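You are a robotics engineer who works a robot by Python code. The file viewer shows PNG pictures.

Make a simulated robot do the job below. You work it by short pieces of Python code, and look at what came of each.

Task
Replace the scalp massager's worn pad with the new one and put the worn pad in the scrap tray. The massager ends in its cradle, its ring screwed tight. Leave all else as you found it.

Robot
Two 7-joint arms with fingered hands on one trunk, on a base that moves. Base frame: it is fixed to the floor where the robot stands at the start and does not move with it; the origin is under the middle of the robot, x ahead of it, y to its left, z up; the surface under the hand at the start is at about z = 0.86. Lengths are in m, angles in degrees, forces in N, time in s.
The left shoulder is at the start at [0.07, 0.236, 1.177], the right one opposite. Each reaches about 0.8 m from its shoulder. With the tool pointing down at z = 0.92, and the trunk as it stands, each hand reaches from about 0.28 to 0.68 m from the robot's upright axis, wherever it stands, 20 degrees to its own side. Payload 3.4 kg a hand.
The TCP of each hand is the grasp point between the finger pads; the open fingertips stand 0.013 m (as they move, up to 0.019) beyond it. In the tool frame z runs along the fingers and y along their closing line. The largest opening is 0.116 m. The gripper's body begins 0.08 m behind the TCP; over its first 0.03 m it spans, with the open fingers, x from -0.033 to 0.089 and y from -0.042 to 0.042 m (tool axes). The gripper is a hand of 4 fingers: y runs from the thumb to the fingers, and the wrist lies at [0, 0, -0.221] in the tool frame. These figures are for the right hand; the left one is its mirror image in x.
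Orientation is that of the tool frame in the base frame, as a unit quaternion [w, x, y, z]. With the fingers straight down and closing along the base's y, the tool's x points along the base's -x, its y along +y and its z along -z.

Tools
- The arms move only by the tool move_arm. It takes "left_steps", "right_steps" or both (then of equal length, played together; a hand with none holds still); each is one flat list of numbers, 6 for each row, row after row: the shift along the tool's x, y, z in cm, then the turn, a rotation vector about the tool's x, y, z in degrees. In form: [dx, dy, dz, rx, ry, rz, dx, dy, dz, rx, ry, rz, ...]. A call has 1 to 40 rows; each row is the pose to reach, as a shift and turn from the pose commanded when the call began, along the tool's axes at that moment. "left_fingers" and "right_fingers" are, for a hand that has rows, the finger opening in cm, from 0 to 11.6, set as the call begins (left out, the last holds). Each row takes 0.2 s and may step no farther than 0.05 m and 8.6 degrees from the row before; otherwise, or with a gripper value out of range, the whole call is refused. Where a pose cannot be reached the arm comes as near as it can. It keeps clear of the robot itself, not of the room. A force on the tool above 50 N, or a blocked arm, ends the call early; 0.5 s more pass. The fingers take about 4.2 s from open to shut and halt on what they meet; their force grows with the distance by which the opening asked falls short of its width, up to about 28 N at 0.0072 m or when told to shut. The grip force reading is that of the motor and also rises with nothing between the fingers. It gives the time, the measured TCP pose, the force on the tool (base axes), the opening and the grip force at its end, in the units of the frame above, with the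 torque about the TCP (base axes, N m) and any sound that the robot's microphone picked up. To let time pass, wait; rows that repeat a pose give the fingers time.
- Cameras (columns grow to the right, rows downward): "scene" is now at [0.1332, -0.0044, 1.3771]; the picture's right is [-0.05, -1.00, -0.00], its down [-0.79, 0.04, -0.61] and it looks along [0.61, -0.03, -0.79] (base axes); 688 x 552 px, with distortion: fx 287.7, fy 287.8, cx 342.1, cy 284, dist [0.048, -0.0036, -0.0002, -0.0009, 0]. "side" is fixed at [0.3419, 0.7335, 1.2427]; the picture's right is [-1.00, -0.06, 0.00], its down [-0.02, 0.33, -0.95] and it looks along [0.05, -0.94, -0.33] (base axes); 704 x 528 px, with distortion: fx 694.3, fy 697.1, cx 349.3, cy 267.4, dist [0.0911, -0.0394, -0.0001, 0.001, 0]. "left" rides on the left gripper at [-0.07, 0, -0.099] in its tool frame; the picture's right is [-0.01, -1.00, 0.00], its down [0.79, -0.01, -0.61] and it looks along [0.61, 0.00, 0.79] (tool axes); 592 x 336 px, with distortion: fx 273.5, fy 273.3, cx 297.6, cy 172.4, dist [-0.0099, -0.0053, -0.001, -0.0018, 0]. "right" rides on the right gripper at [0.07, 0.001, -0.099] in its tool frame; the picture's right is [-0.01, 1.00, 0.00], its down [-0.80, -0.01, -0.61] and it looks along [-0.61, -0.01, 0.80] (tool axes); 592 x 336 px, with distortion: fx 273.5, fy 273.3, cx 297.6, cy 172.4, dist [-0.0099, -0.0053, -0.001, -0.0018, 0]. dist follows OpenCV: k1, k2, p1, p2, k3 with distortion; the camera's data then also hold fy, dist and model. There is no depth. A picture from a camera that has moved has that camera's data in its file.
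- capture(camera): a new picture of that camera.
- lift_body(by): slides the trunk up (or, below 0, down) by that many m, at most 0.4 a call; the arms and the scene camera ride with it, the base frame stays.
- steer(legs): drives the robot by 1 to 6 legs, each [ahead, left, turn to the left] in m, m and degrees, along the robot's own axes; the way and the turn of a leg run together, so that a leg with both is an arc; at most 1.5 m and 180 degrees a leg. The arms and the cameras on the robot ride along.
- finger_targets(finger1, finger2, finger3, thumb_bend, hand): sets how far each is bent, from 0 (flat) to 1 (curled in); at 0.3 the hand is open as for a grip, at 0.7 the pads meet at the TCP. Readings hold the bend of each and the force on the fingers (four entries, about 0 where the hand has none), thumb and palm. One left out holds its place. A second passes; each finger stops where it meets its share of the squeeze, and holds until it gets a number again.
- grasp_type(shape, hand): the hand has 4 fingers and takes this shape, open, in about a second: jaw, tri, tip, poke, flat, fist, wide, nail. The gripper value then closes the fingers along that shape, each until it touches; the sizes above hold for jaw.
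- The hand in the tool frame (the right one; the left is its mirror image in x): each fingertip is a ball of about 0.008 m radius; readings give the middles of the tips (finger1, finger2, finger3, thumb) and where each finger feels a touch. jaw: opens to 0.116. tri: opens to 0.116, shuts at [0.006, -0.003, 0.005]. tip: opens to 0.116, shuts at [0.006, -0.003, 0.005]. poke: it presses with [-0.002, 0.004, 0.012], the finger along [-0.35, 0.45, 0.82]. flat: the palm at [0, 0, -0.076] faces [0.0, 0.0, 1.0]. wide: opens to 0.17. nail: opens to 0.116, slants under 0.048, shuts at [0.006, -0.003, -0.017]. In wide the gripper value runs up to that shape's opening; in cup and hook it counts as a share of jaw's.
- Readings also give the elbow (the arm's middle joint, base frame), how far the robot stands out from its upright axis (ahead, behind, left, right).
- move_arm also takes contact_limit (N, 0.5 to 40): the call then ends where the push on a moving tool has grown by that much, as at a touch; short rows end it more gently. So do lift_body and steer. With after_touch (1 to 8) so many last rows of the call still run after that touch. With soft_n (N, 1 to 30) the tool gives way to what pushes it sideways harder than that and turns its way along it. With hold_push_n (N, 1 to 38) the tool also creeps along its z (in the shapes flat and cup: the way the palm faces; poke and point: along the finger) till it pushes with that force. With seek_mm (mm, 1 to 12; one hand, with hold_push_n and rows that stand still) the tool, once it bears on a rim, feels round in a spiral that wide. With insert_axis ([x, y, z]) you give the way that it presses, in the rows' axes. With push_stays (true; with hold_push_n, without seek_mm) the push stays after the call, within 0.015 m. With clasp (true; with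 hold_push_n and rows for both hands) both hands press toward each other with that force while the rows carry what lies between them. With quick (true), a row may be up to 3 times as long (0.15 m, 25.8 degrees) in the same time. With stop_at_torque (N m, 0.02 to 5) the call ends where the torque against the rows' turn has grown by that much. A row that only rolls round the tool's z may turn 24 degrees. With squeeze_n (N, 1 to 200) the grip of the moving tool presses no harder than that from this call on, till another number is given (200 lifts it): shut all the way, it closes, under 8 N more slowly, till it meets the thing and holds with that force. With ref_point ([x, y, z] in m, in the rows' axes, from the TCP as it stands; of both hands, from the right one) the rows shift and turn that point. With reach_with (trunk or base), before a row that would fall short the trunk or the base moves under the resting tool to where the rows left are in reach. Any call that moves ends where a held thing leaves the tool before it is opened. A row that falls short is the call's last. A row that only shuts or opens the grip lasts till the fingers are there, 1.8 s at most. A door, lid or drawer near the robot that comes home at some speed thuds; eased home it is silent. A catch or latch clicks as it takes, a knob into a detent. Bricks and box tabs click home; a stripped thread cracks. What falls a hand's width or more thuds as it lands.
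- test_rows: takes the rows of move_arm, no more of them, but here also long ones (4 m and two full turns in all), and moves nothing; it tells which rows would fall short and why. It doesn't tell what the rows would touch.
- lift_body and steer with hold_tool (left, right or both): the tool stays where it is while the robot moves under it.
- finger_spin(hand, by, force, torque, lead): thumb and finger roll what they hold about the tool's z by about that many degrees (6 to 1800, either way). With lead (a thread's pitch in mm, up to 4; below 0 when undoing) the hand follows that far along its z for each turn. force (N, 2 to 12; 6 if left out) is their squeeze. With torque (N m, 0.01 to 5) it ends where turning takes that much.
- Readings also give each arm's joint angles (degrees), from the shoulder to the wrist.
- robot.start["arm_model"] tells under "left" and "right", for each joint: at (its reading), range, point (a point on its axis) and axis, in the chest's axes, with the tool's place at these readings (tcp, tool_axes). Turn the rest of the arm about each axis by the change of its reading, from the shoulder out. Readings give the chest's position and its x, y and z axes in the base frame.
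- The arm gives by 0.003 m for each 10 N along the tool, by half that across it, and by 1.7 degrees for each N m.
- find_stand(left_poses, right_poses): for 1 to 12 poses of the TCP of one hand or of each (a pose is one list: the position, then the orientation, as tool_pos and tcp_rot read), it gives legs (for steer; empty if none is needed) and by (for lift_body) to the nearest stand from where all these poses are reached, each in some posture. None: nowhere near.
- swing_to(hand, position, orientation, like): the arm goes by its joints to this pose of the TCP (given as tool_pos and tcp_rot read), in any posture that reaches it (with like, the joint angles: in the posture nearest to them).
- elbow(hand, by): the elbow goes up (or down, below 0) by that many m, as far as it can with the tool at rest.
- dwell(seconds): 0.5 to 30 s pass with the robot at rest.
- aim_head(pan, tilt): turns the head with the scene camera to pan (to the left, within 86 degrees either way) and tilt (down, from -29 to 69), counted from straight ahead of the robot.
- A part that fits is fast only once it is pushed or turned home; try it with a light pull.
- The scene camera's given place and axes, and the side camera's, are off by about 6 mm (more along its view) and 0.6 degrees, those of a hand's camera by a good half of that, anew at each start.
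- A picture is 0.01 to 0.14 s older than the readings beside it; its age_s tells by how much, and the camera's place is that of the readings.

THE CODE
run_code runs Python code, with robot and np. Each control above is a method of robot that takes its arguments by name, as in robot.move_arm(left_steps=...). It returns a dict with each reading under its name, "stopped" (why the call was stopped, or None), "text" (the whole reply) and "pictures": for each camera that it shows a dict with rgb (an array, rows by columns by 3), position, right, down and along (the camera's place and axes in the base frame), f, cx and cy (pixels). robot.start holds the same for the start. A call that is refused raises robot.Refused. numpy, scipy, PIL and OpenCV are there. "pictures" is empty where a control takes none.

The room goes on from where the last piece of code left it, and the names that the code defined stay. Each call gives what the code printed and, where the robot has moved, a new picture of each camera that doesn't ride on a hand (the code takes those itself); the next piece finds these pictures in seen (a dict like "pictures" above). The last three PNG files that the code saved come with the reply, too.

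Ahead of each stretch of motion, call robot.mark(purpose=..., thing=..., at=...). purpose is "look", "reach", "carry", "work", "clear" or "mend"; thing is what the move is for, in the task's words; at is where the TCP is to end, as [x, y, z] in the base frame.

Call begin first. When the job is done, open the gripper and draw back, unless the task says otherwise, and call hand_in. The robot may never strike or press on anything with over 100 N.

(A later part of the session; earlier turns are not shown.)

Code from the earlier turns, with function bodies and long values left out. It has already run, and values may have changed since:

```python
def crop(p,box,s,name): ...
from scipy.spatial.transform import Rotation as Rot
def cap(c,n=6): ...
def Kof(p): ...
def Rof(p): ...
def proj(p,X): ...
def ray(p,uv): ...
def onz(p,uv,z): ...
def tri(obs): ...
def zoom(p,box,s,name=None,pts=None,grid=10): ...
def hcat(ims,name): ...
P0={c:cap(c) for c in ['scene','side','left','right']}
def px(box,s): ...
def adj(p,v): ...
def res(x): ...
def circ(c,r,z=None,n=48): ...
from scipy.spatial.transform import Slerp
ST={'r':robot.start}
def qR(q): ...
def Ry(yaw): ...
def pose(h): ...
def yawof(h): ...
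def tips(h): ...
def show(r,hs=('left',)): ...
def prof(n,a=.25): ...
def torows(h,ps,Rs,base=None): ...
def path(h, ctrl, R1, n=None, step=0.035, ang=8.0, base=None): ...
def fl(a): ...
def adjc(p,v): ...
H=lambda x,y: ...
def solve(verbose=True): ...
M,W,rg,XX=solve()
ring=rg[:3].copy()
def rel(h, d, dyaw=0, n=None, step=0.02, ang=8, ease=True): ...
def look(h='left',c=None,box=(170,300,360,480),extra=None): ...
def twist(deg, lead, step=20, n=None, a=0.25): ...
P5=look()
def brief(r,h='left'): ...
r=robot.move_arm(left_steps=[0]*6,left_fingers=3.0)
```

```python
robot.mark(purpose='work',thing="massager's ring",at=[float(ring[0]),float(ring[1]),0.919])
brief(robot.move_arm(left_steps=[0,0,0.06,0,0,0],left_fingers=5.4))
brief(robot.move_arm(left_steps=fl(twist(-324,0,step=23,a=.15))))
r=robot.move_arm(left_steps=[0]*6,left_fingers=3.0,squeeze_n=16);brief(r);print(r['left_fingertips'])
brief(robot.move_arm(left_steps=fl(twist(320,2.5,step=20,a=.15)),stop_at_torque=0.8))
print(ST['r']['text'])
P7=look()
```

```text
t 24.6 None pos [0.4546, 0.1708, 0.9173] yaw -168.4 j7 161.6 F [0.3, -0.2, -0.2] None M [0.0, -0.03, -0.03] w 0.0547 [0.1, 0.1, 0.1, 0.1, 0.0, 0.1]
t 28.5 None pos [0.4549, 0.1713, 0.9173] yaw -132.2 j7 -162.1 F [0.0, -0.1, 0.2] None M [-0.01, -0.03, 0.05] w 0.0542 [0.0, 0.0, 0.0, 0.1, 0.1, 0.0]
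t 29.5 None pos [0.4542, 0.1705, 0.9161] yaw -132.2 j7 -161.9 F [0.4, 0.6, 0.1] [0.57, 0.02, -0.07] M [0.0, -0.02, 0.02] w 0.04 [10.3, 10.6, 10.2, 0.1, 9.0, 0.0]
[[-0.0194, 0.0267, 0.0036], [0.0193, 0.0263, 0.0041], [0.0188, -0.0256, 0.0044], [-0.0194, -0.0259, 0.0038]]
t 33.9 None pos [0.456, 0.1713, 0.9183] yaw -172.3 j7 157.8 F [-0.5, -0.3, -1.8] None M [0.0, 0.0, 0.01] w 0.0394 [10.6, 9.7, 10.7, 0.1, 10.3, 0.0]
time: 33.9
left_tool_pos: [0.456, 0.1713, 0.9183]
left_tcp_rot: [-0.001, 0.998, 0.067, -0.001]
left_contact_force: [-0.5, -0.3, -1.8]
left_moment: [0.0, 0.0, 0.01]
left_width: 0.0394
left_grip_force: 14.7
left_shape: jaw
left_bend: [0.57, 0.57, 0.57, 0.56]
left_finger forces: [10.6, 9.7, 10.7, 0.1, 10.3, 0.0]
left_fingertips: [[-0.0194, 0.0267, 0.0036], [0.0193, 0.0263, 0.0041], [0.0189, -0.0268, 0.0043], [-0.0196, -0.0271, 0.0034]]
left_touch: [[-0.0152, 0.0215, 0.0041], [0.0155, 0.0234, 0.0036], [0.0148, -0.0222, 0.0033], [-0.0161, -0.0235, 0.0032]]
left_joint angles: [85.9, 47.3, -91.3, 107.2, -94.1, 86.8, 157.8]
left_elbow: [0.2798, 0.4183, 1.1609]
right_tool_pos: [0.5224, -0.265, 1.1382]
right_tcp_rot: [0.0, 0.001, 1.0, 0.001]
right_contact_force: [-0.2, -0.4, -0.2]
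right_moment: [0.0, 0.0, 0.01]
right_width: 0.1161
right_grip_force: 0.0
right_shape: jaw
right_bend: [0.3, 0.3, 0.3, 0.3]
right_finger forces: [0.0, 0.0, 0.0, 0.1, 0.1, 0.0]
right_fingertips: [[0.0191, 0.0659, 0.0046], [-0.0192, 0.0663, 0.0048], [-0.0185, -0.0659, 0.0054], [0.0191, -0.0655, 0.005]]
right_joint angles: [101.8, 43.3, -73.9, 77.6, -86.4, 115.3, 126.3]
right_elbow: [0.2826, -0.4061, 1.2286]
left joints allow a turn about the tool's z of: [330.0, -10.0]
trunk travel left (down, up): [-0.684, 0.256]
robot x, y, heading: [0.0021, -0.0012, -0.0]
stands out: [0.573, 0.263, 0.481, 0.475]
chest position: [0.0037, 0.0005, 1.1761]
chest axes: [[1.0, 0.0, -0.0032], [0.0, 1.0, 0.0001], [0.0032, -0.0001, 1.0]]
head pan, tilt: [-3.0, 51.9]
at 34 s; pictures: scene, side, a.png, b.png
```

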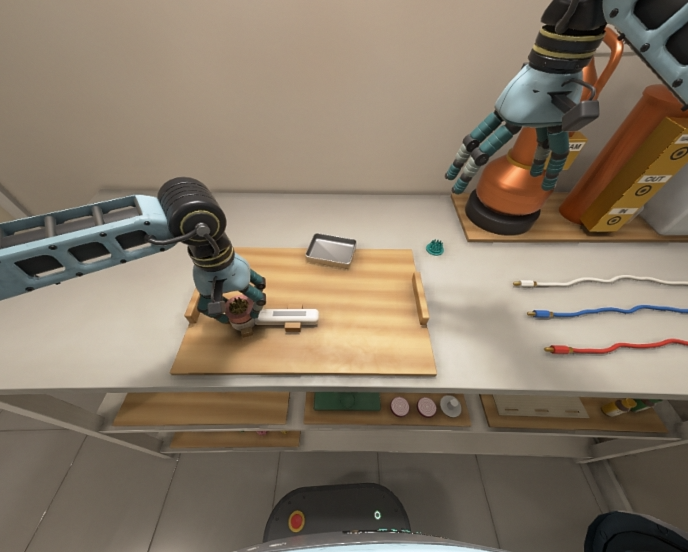

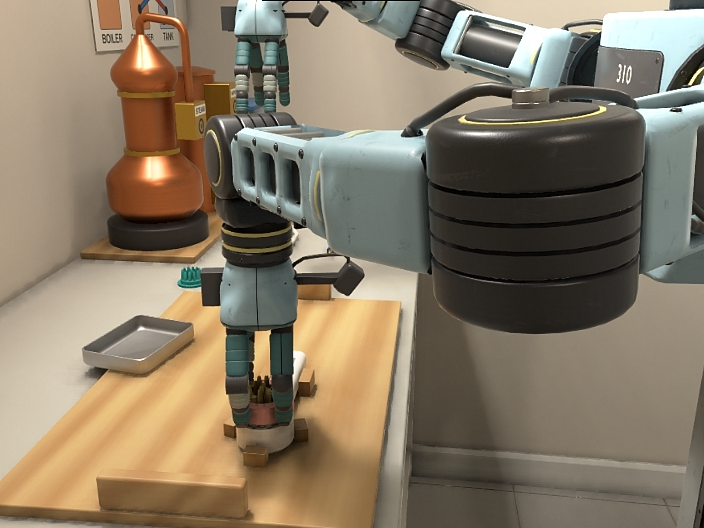

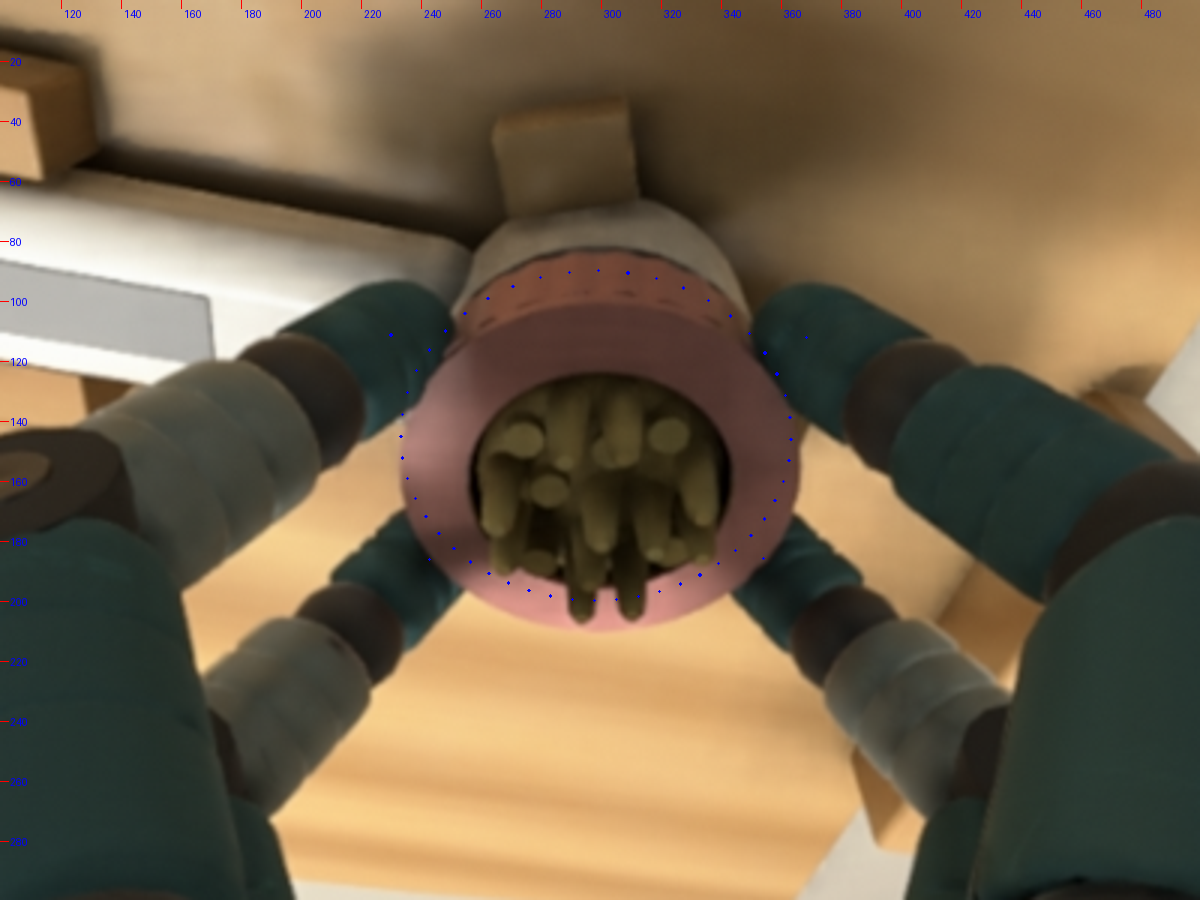

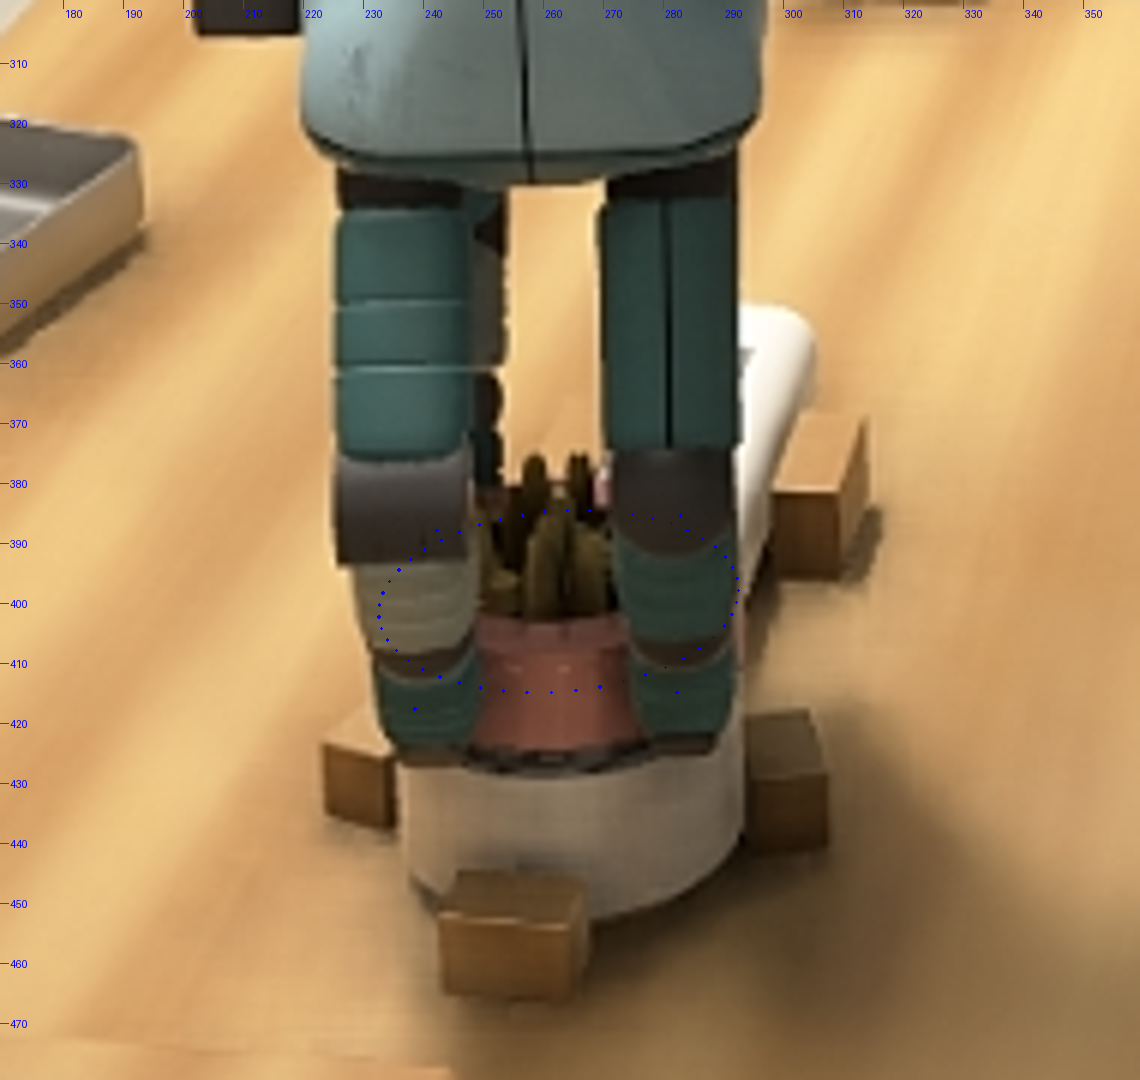

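```python
robot.mark(purpose='work',thing="massager's ring",at=[float(ring[0]),float(ring[1]),0.920])
brief(robot.move_arm(left_steps=[0,0,0.07,0,0,0],left_fingers=5.4))
brief(robot.move_arm(left_steps=fl(twist(-320,0,step=23,a=.15))))
r=robot.move_arm(left_steps=[0]*6,left_fingers=3.0,squeeze_n=16);brief(r);print(r['left_fingertips'])
brief(robot.move_arm(left_steps=fl(twist(320,2.5,step=20,a=.15)),stop_at_torque=0.8))
print(ST['r']['text'][:700])
P8=look()
hcat([zoom(p['side'],(225,400,305,465),6) for p in (P5,P7,P8)],'c.png')
```

```text
t 35.0 None pos [0.4549, 0.1692, 0.9186] yaw -172.3 j7 158.0 F [0.5, -1.1, 0.7] None M [-0.01, 0.03, 0.0] w 0.0544 [0.0, 0.1, 0.0, 0.0, 0.0, 0.0]
t 38.9 None pos [0.4541, 0.1707, 0.9182] yaw -132.1 j7 -162.1 F [-0.9, -0.4, 0.2] None M [0.01, -0.02, 0.01] w 0.0544 [0.0, 0.0, 0.0, 0.0, 0.1, 0.0]
t 39.8 None pos [0.4559, 0.1713, 0.9184] yaw -131.8 j7 -161.9 F [0.4, 1.3, 0.3] [0.67, 0.02, 0.17] M [-0.03, -0.04, 0.05] w 0.0407 [13.6, 13.3, 12.8, 0.1, 11.8, 0.0]
[[-0.019, 0.0262, 0.0042], [0.0188, 0.0259, 0.0034], [0.0187, -0.0255, 0.0038], [-0.0197, -0.0261, 0.0033]]
t 44.1 None pos [0.455, 0.1702, 0.921] yaw -171.9 j7 158.1 F [0.2, 0.2, 0.8] None M [-0.02, 0.0, 0.02] w 0.0407 [14.6, 13.1, 13.4, 0.0, 12.1, 0.0]
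time: 44.1
left_tool_pos: [0.455, 0.1702, 0.921]
left_tcp_rot: [-0.002, 0.998, 0.071, -0.002]
left_contact_force: [0.2, 0.2, 0.8]
left_moment: [-0.02, 0.0, 0.02]
left_width: 0.0407
left_grip_force: 16.1
left_shape: jaw
left_bend: [0.58, 0.57, 0.58, 0.56]
left_finger forces: [14.6, 13.1, 13.4, 0.0, 12.1, 0.0]
left_fingertips: [[-0.019, 0.0262, 0.0042], [0.0188, 0.0259, 0.0034], [0.0187, -0.0255, 0.0038], [-0.0197, -0.0261, 0.0033]]
left_touch: [[-0.0161, 0.0216, 0.0042], [0.0145, 0.0233, 0.0037], [0.0162, -0.0219, 0.0039], [-0.0158, -0.0235, 0.0034]]
left_joint angles: [86.6, 47.3, -91.9, 107.1, -93.7, 86.6, 158.1]
left_elbow: [0.2732, 0.4192, 1.164]
right_tool_pos: [0.5224, -0.2651, 1.1382]
at 44 s; pictures: scene, side, a.png, b.png, c.png
```

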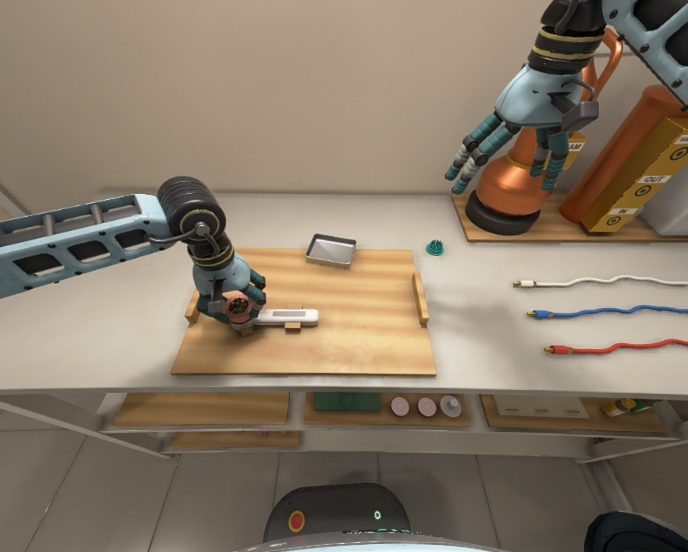

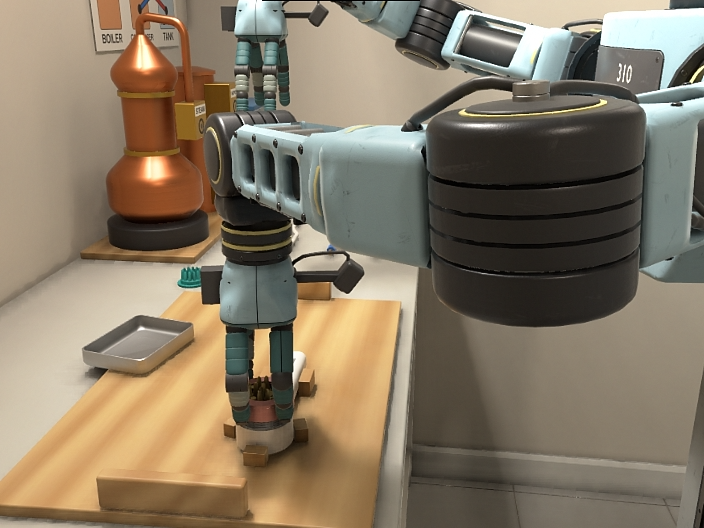

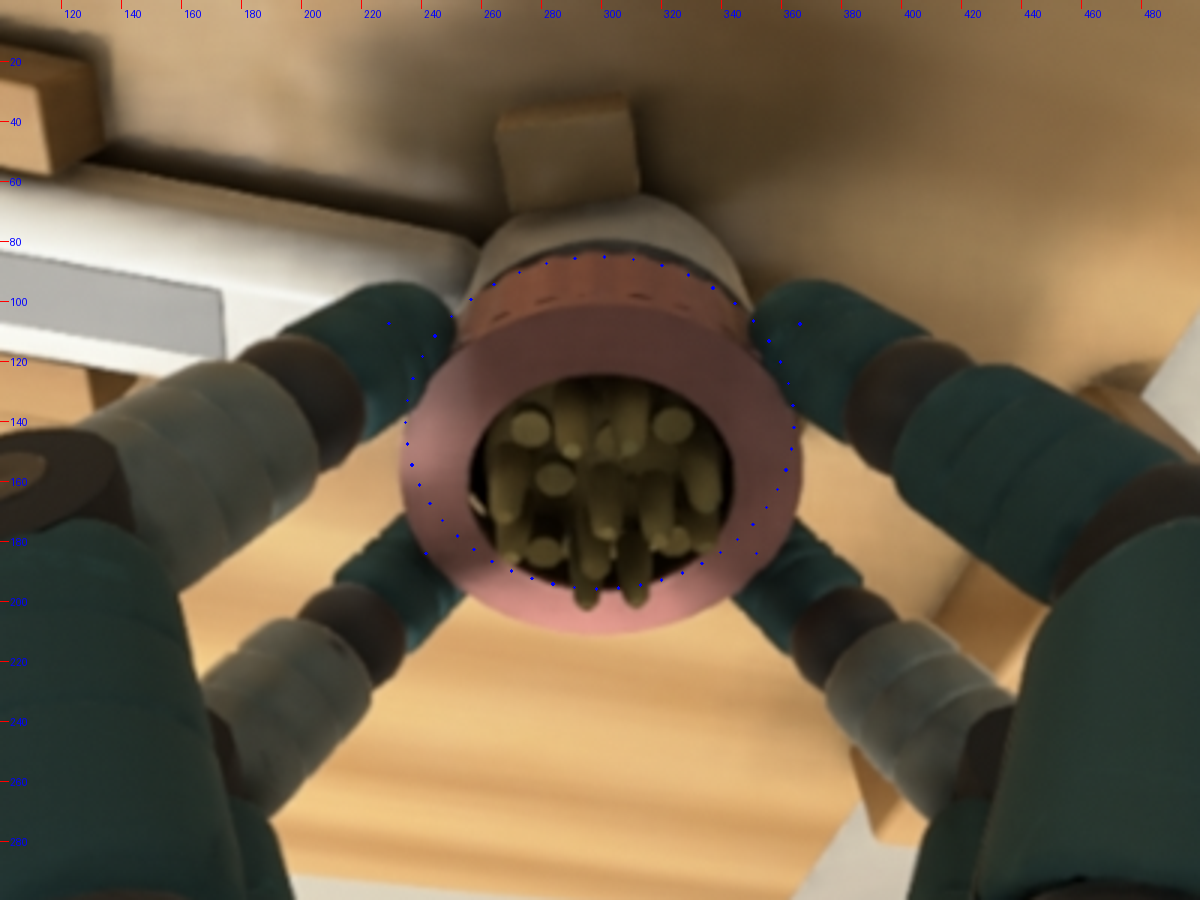

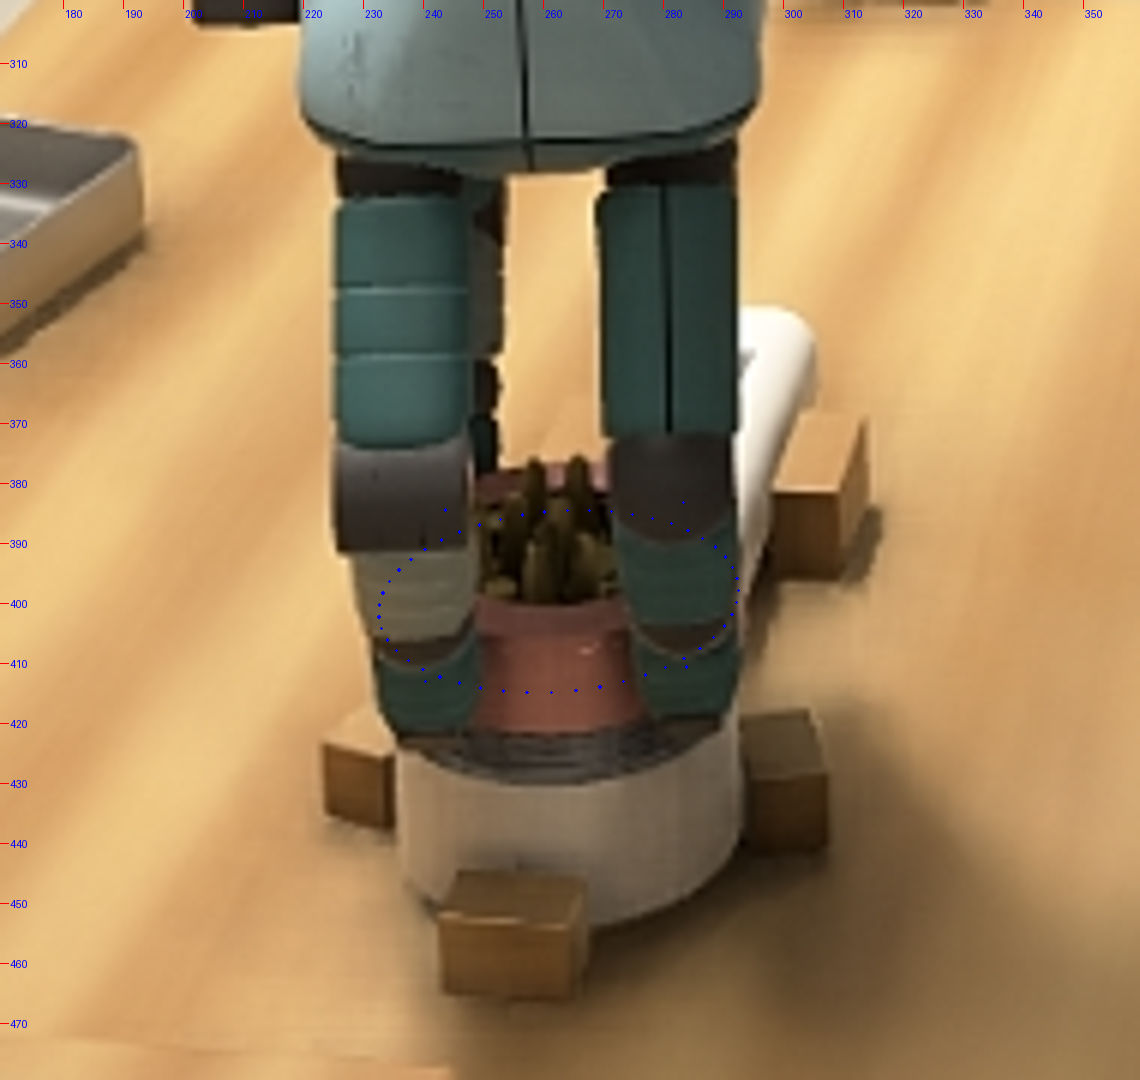

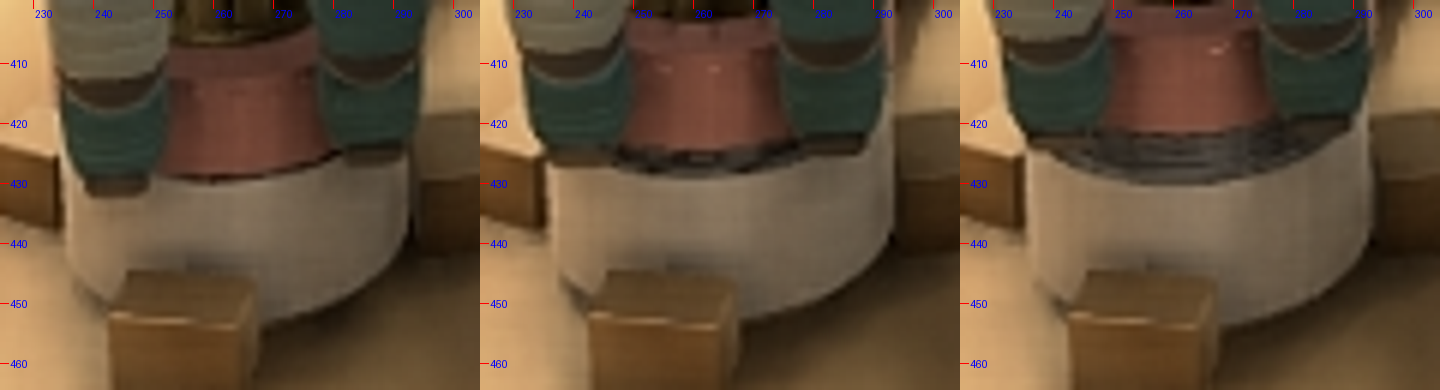

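```python
Qs=adjc(P0['side'],M['side']);Qc=adjc(P0['scene'],M['scene'])
T_=px((70,300),6);U_=lambda x,y:px((295,225),9)(x-840,y)
TC=[]
for a,b in [(T_(76,296),U_(1022,80)),(T_(415,91),U_(1384,140)),(T_(733,140),U_(1333,347)),(T_(432,364),U_(938,280))]:
    X,e=tri([(Qs,np.array(a)),(Qc,np.array(b))]);TC.append(X);print(X.round(4),e)
TC=np.array(TC);tray=TC.mean(0);print('tray',tray)
print('base front',[onz(Qc,(340,484),z).round(3) for z in(.15,.25,.35)])
print('table edge',onz(Qc,(340,389),.86),onz(Qc,(600,391),.86),'shelf',[onz(Qc,(340,451),z).round(3) for z in(.1,.25)])
def quat(R):q=R.as_quat();return [float(q[3]),float(q[0]),float(q[1]),float(q[2])]
for nm,p,y in [('head',[.455,.171,.922],41),('headup',[.455,.171,.98],41),('tray',[tray[0]-.008,tray[1],.892],41),('new',[.648,-.274,.875],20)]:
    rows=torows('right',[np.array(p)],[Ry(y)])
    print(nm,robot.test_rows(right_steps=fl(rows))['text'])
print(robot.find_stand(right_poses=[[.455,.171,.922]+quat(Ry(41)),[float(tray[0]),float(tray[1]),.892]+quat(Ry(41)),[.648,-.274,.875]+quat(Ry(20))],left_poses=[[.455,.171,.914]+quat(Ry(-172))])['text'])
```

```text
[0.687  0.0283 0.8924] [array([0., 0.]), array([-0., -0.])]
[ 0.6571 -0.0708  0.8928] [array([0., 0.]), array([ 0., -0.])]
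[ 0.5836 -0.0514  0.8912] [array([0.4, 0.4]), array([ 0. , -0.3])]
[0.6119 0.0503 0.891 ] [array([-0., -0.]), array([-0.,  0.])]
tray [ 0.63486531 -0.01089782  0.89185691]
base front [array([ 0.223, -0.011,  0.15 ]), array([ 0.215, -0.01 ,  0.25 ]), array([ 0.208, -0.01 ,  0.35 ])]
table edge [ 0.30742939 -0.01531054  0.86      ] [ 0.2841467  -0.46928685  0.86      ] shelf [array([ 0.328, -0.016,  0.1  ]), array([ 0.305, -0.015,  0.25 ])]
head right hand would fall short: row 1 (row 1: the arm would meet the other arm; short by 0.085 m and 7.0 degrees; no clear posture reaches the last pose from here; it does with the base 0.1 m ahead and 0.0 to the left; it does with the tool turned by [30.0, -2.0, 0.0] degrees about the base axes; with reach_with the robot looks for a place from which the rows are in reach)
right fingertips at the last pose, as now bent (base frame): [[0.396, 0.207, 0.916], [0.424, 0.232, 0.916], [0.511, 0.133, 0.916], [0.483, 0.108, 0.916]]
headup right hand would fall short: row 1 (row 1: the arm would meet the other arm; short by 0.088 m and 7.0 degrees; no clear posture reaches the last pose from here; it does with the base 0.1 m ahead and 0.0 to the left; with reach_with the robot looks for a place from which the rows are in reach)
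right fingertips at the last pose, as now bent (base frame): [[0.396, 0.207, 0.974], [0.424, 0.232, 0.974], [0.511, 0.133, 0.974], [0.482, 0.108, 0.974]]
tray right hand would fall short: row 1 (row 1: the arm is stretched; short by 0.039 m and 4.0 degrees; no clear posture reaches the last pose from here; it does with the base 0.1 m ahead and 0.0 to the left; it does with the tool turned by [20.0, -23.0, 0.0] degrees about the base axes; with reach_with the robot looks for a place from which the rows are in reach)
right fingertips at the last pose, as now bent (base frame): [[0.568, 0.026, 0.886], [0.597, 0.051, 0.886], [0.683, -0.049, 0.887], [0.655, -0.074, 0.887]]
new right hand would fall short: row 1 (row 1: the arm is stretched; short by 0.009 m and 1.0 degrees; the last pose is in reach with the trunk moved by -0.05 m; with reach_with the robot looks for a place from which the rows are in reach)
right fingertips at the last pose, as now bent (base frame): [[0.607, -0.219, 0.87], [0.642, -0.206, 0.87], [0.688, -0.33, 0.87], [0.652, -0.343, 0.87]]
legs: [[0.0, 0.075, 0.0], [0.0, 0.0, 15.0]]
by: 0.0
at 44 s; pictures: scene, side
```

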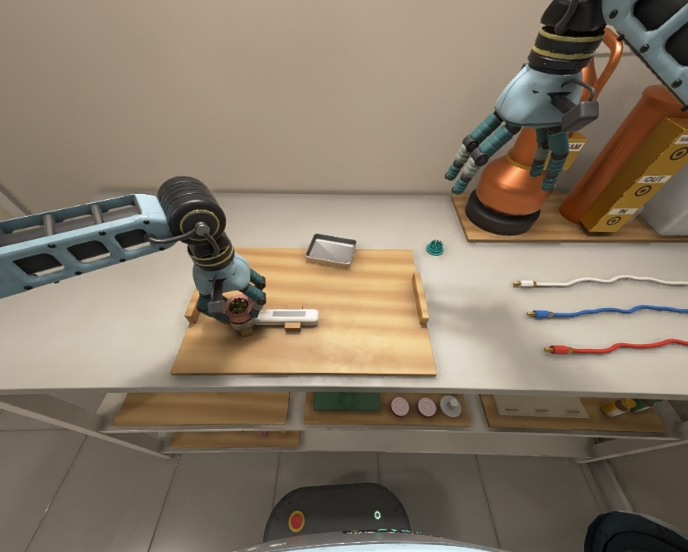

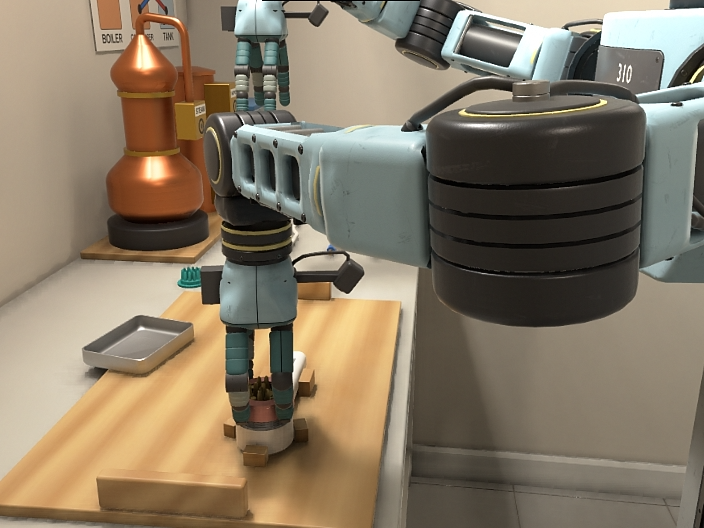

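```python
RINGPOSE=(np.array([0.4551,0.1707,0.9205]),Ry(-172))
def bez(C,n=200):
    from math import comb
    C=np.array(C,float);m=len(C)-1;t=np.linspace(0,1,n)
    return sum(comb(m,i)*(t**i*(1-t)**(m-i))[:,None]*C[i] for i in range(m+1))
def follow(h,B,R1,n,base=None,a=.3,rspan=(0,1)):
    p0,R0=base or (pose(h)[0],Ry(yawof(h)))
    Lc=np.r_[0,np.cumsum(np.linalg.norm(np.diff(B,axis=0),axis=1))];s=prof(n,a)
    ps=np.array([np.interp(s*Lc[-1],Lc,B[:,k]) for k in range(3)]).T
    Rs=Slerp([0,1],Rot.concatenate([R0,R1]))(np.clip((s-rspan[0])/(rspan[1]-rspan[0]),0,1))
    return torows(h,ps,Rs,(p0,R0))
Z=np.array([0,0,1.])
p0=RINGPOSE[0];park=np.array([0.49,0.32,1.02])
Bz=np.vstack([bez([p0,p0+.032*Z]),bez([p0+.032*Z,p0+.09*Z,park])])
rows=follow('left',Bz,RINGPOSE[1],14,base=RINGPOSE,a=.45);print(rows[:6].round(2))
robot.mark(purpose='carry',thing="massager's ring",at=fl(park))
brief(robot.move_arm(left_steps=fl(rows)))
P9={c:cap(c) for c in['side','scene','left']}
zoom(P9['side'],(215,365,315,470),10,'a.png')
zoom(P9['scene'],(210,280,280,345),12,'b.png')
zoom(P9['left'],(0,0,592,336),2,'c.png',grid=0)
```

```text
[[ 0.   -0.   -0.22  0.    0.    0.  ]
 [ 0.    0.   -0.88  0.    0.    0.  ]
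 [-0.   -0.   -1.98  0.    0.    0.  ]
 [ 0.   -0.01 -3.52  0.    0.    0.  ]
 [ 0.23 -0.6  -5.37  0.    0.    0.  ]
 [ 0.86 -2.23 -7.02  0.    0.    0.  ]]
t 47.5 None pos [0.4874, 0.3193, 1.0207] yaw -172.0 j7 132.4 F [1.0, -0.1, 0.6] None M [-0.02, 0.02, -0.01] w 0.0403 [14.1, 13.0, 14.1, 0.0, 12.3, 0.0]
at 48 s; pictures: scene, side, a.png, b.png, c.png
```

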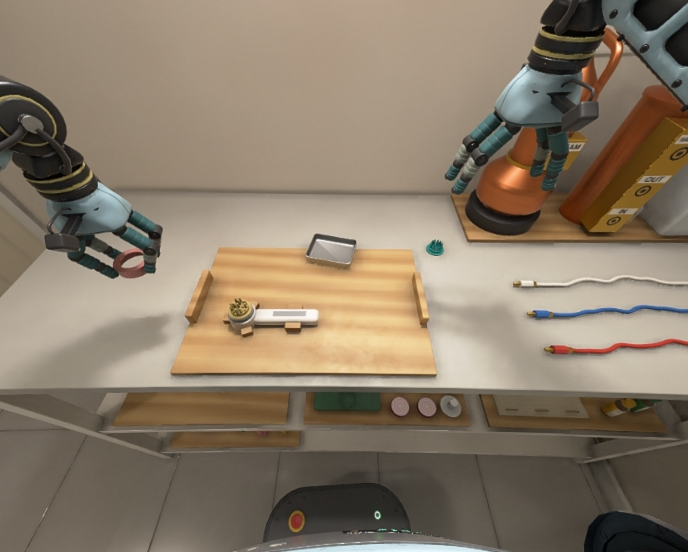

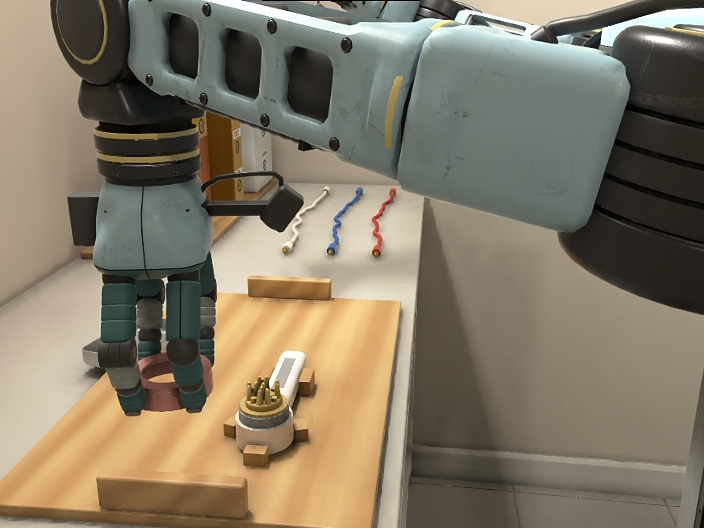

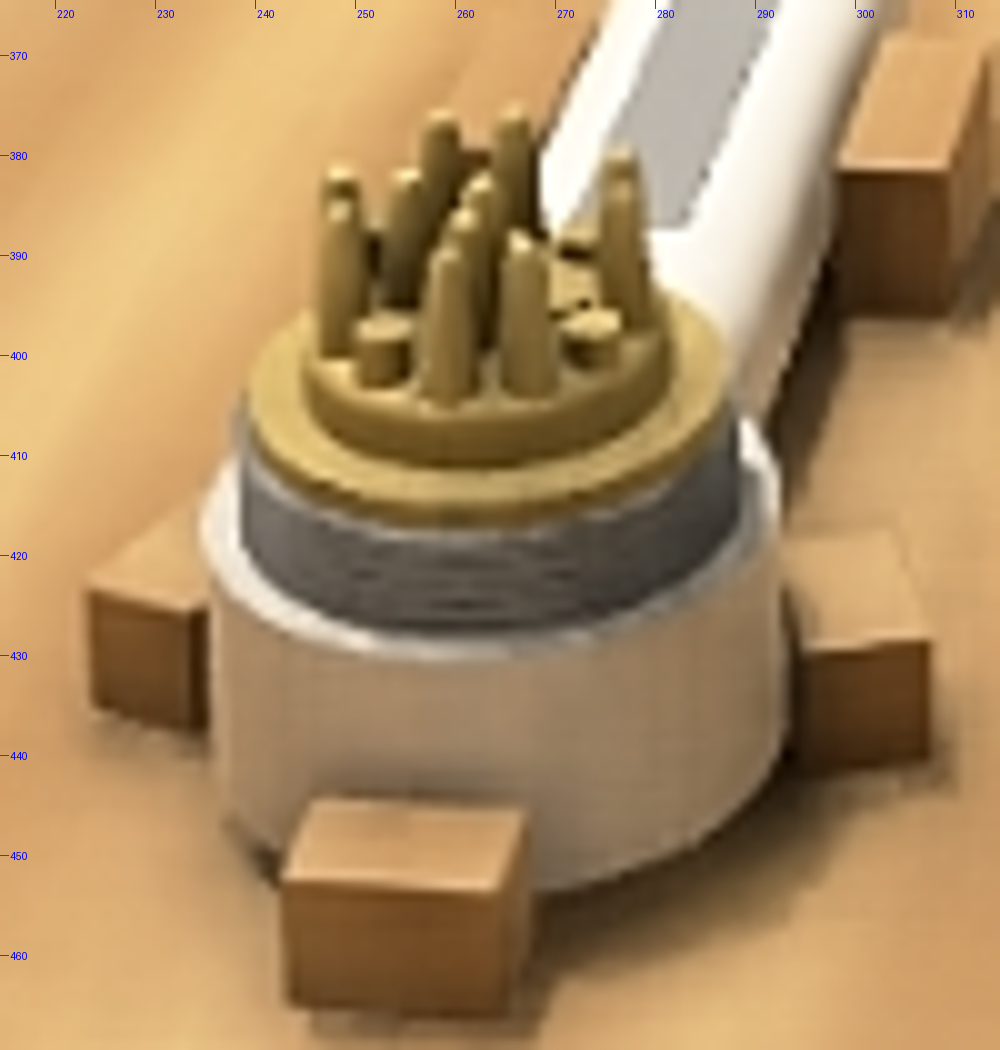

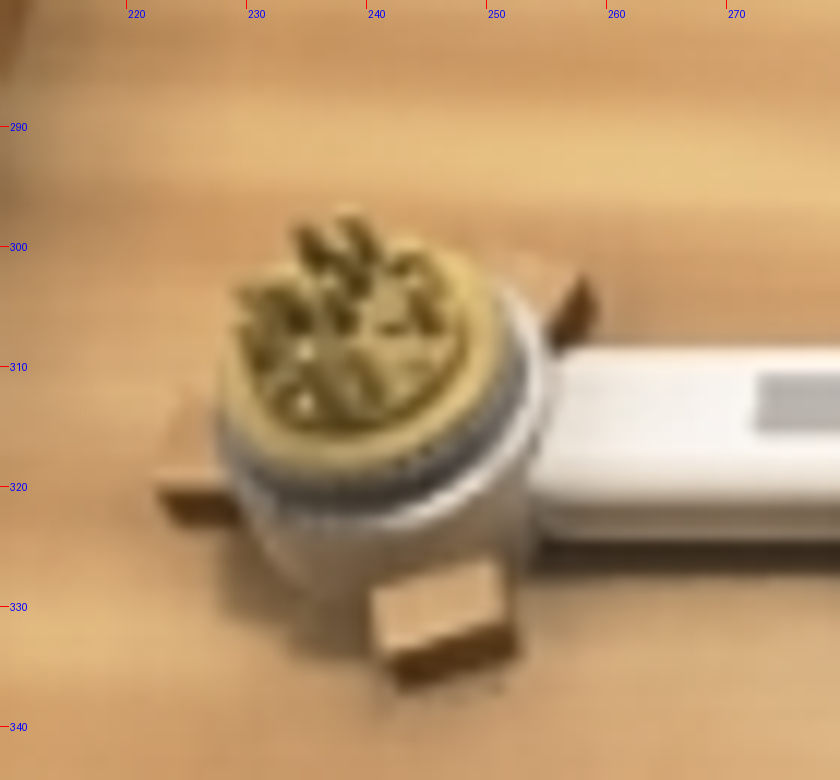

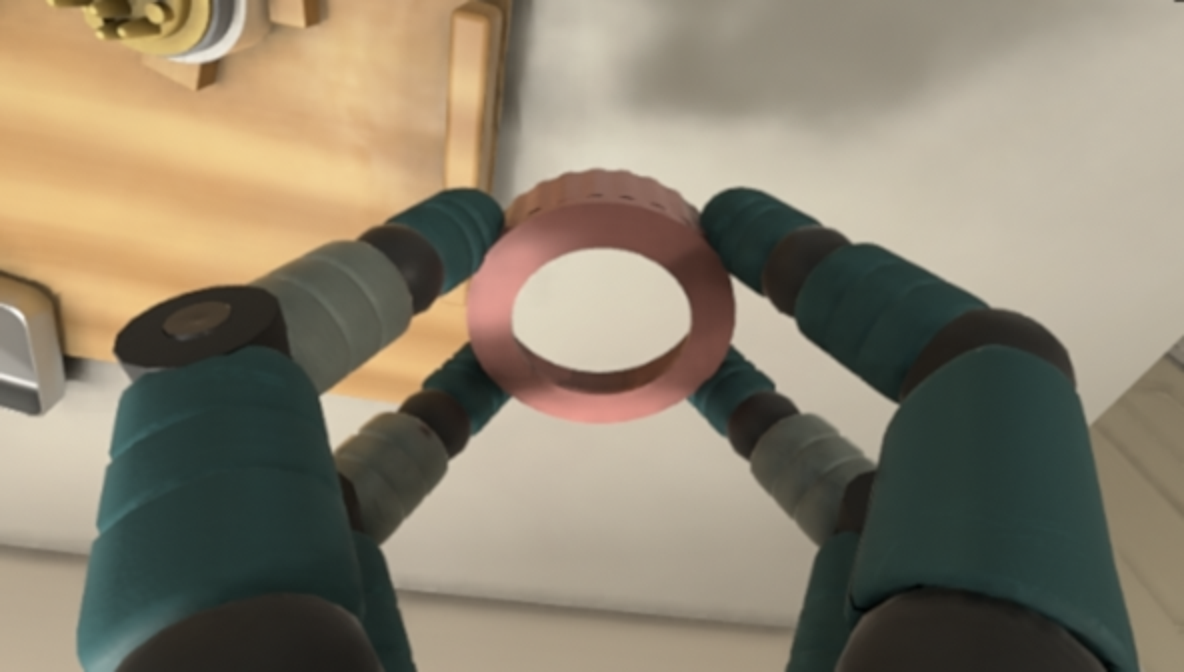

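```python
robot.mark(purpose='reach',thing='worn pad',at=[0.4545,0.171,0.926])
r=robot.steer(legs=[[0.04,0.04,0]]);show(r,('left','right'));print(r['robot x, y, heading'],r['chest position'])
for nm,p,y in [('head',[.455,.171,.922],41),('headup',[.455,.171,.98],41),('tray',[tray[0]-.008,tray[1],.89],41),('new',[.648,-.274,.875],20)]:
    rows=torows('right',[np.array(p)],[Ry(y)])
    print(nm,robot.test_rows(right_steps=fl(rows))['text'])
P10={c:cap(c) for c in['side','scene','right']}
hd=np.array([0.4545,0.171,0.9125])
pts=np.vstack([circ(hd,.022),circ(hd,.0172,.9175),circ(hd,.0268,.900),tips('left')])
zoom(adjc(P10['side'],M['side']),(0,340,330,500),5,'a.png',pts=pts)
zoom(adjc(P10['scene'],M['scene']),(170,240,490,420),5,'b.png',pts=np.vstack([pts]+[XX[k] for k in XX]))
```

```text
t 49.4 stopped None
left yaw -172.0 zaxis [-0.0043  0.0037 -1.    ]
   left_tool_pos [0.5287, 0.3588, 1.0191]
   left_contact_force [0.9, -0.7, -0.2]
   left_moment [-0.01, 0.02, -0.03]
   left_width 0.0403
   left_grip_force 15.8
   left_shape jaw
   left_bend [0.58, 0.57, 0.58, 0.56]
   left_finger forces [14.1, 13.0, 13.9, 0.0, 12.2, 0.1]
   left_fingertips [[-0.019, 0.0262, 0.0042], [0.0188, 0.0259, 0.0034], [0.0187, -0.0255, 0.0038], [-0.019, -0.0264, 0.0036]]
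   left_touch [[-0.0162, 0.022, 0.0036], [0.0148, 0.0231, 0.0036], [0.0157, -0.0214, 0.0032], [-0.016, -0.0233, 0.0027]]
   left_joint angles [94.1, 62.1, -83.9, 96.2, -87.2, 99.4, 132.4]
   left_elbow [0.2619, 0.5044, 1.1947]
right yaw -0.1 zaxis [ 0.     0.002 -1.   ]
   right_tool_pos [0.5616, -0.226, 1.1381]
   right_contact_force [-0.5, 0.6, 0.7]
   right_moment [0.0, 0.01, -0.03]
   right_width 0.1161
   right_grip_force 0.1
   right_shape jaw
   right_bend [0.3, 0.3, 0.3, 0.3]
   right_finger forces [0.1, 0.1, 0.0, 0.1, 0.1, 0.0]
   right_fingertips [[0.0191, 0.0659, 0.0046], [-0.0192, 0.0663, 0.0048], [-0.0185, -0.0659, 0.0054], [0.0191, -0.0655, 0.005]]
   right_joint angles [101.7, 43.3, -73.9, 77.5, -86.5, 115.2, 126.2]
   right_elbow [0.3228, -0.3642, 1.2305]
[0.0381, 0.0384, 0.3] [0.0419, 0.0398, 1.178]
head every row is in reach
right fingertips at the last pose, as now bent (base frame): [[0.396, 0.208, 0.916], [0.425, 0.233, 0.916], [0.511, 0.133, 0.917], [0.483, 0.108, 0.917]]
headup every row is in reach
right fingertips at the last pose, as now bent (base frame): [[0.396, 0.208, 0.974], [0.425, 0.233, 0.974], [0.511, 0.133, 0.975], [0.483, 0.109, 0.975]]
tray every row is in reach
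right fingertips at the last pose, as now bent (base frame): [[0.568, 0.026, 0.885], [0.597, 0.051, 0.885], [0.683, -0.049, 0.885], [0.655, -0.073, 0.885]]
new every row is in reach
right fingertips at the last pose, as now bent (base frame): [[0.607, -0.219, 0.87], [0.642, -0.206, 0.87], [0.688, -0.33, 0.871], [0.652, -0.343, 0.871]]
at 49 s; pictures: scene, side, a.png, b.png
```

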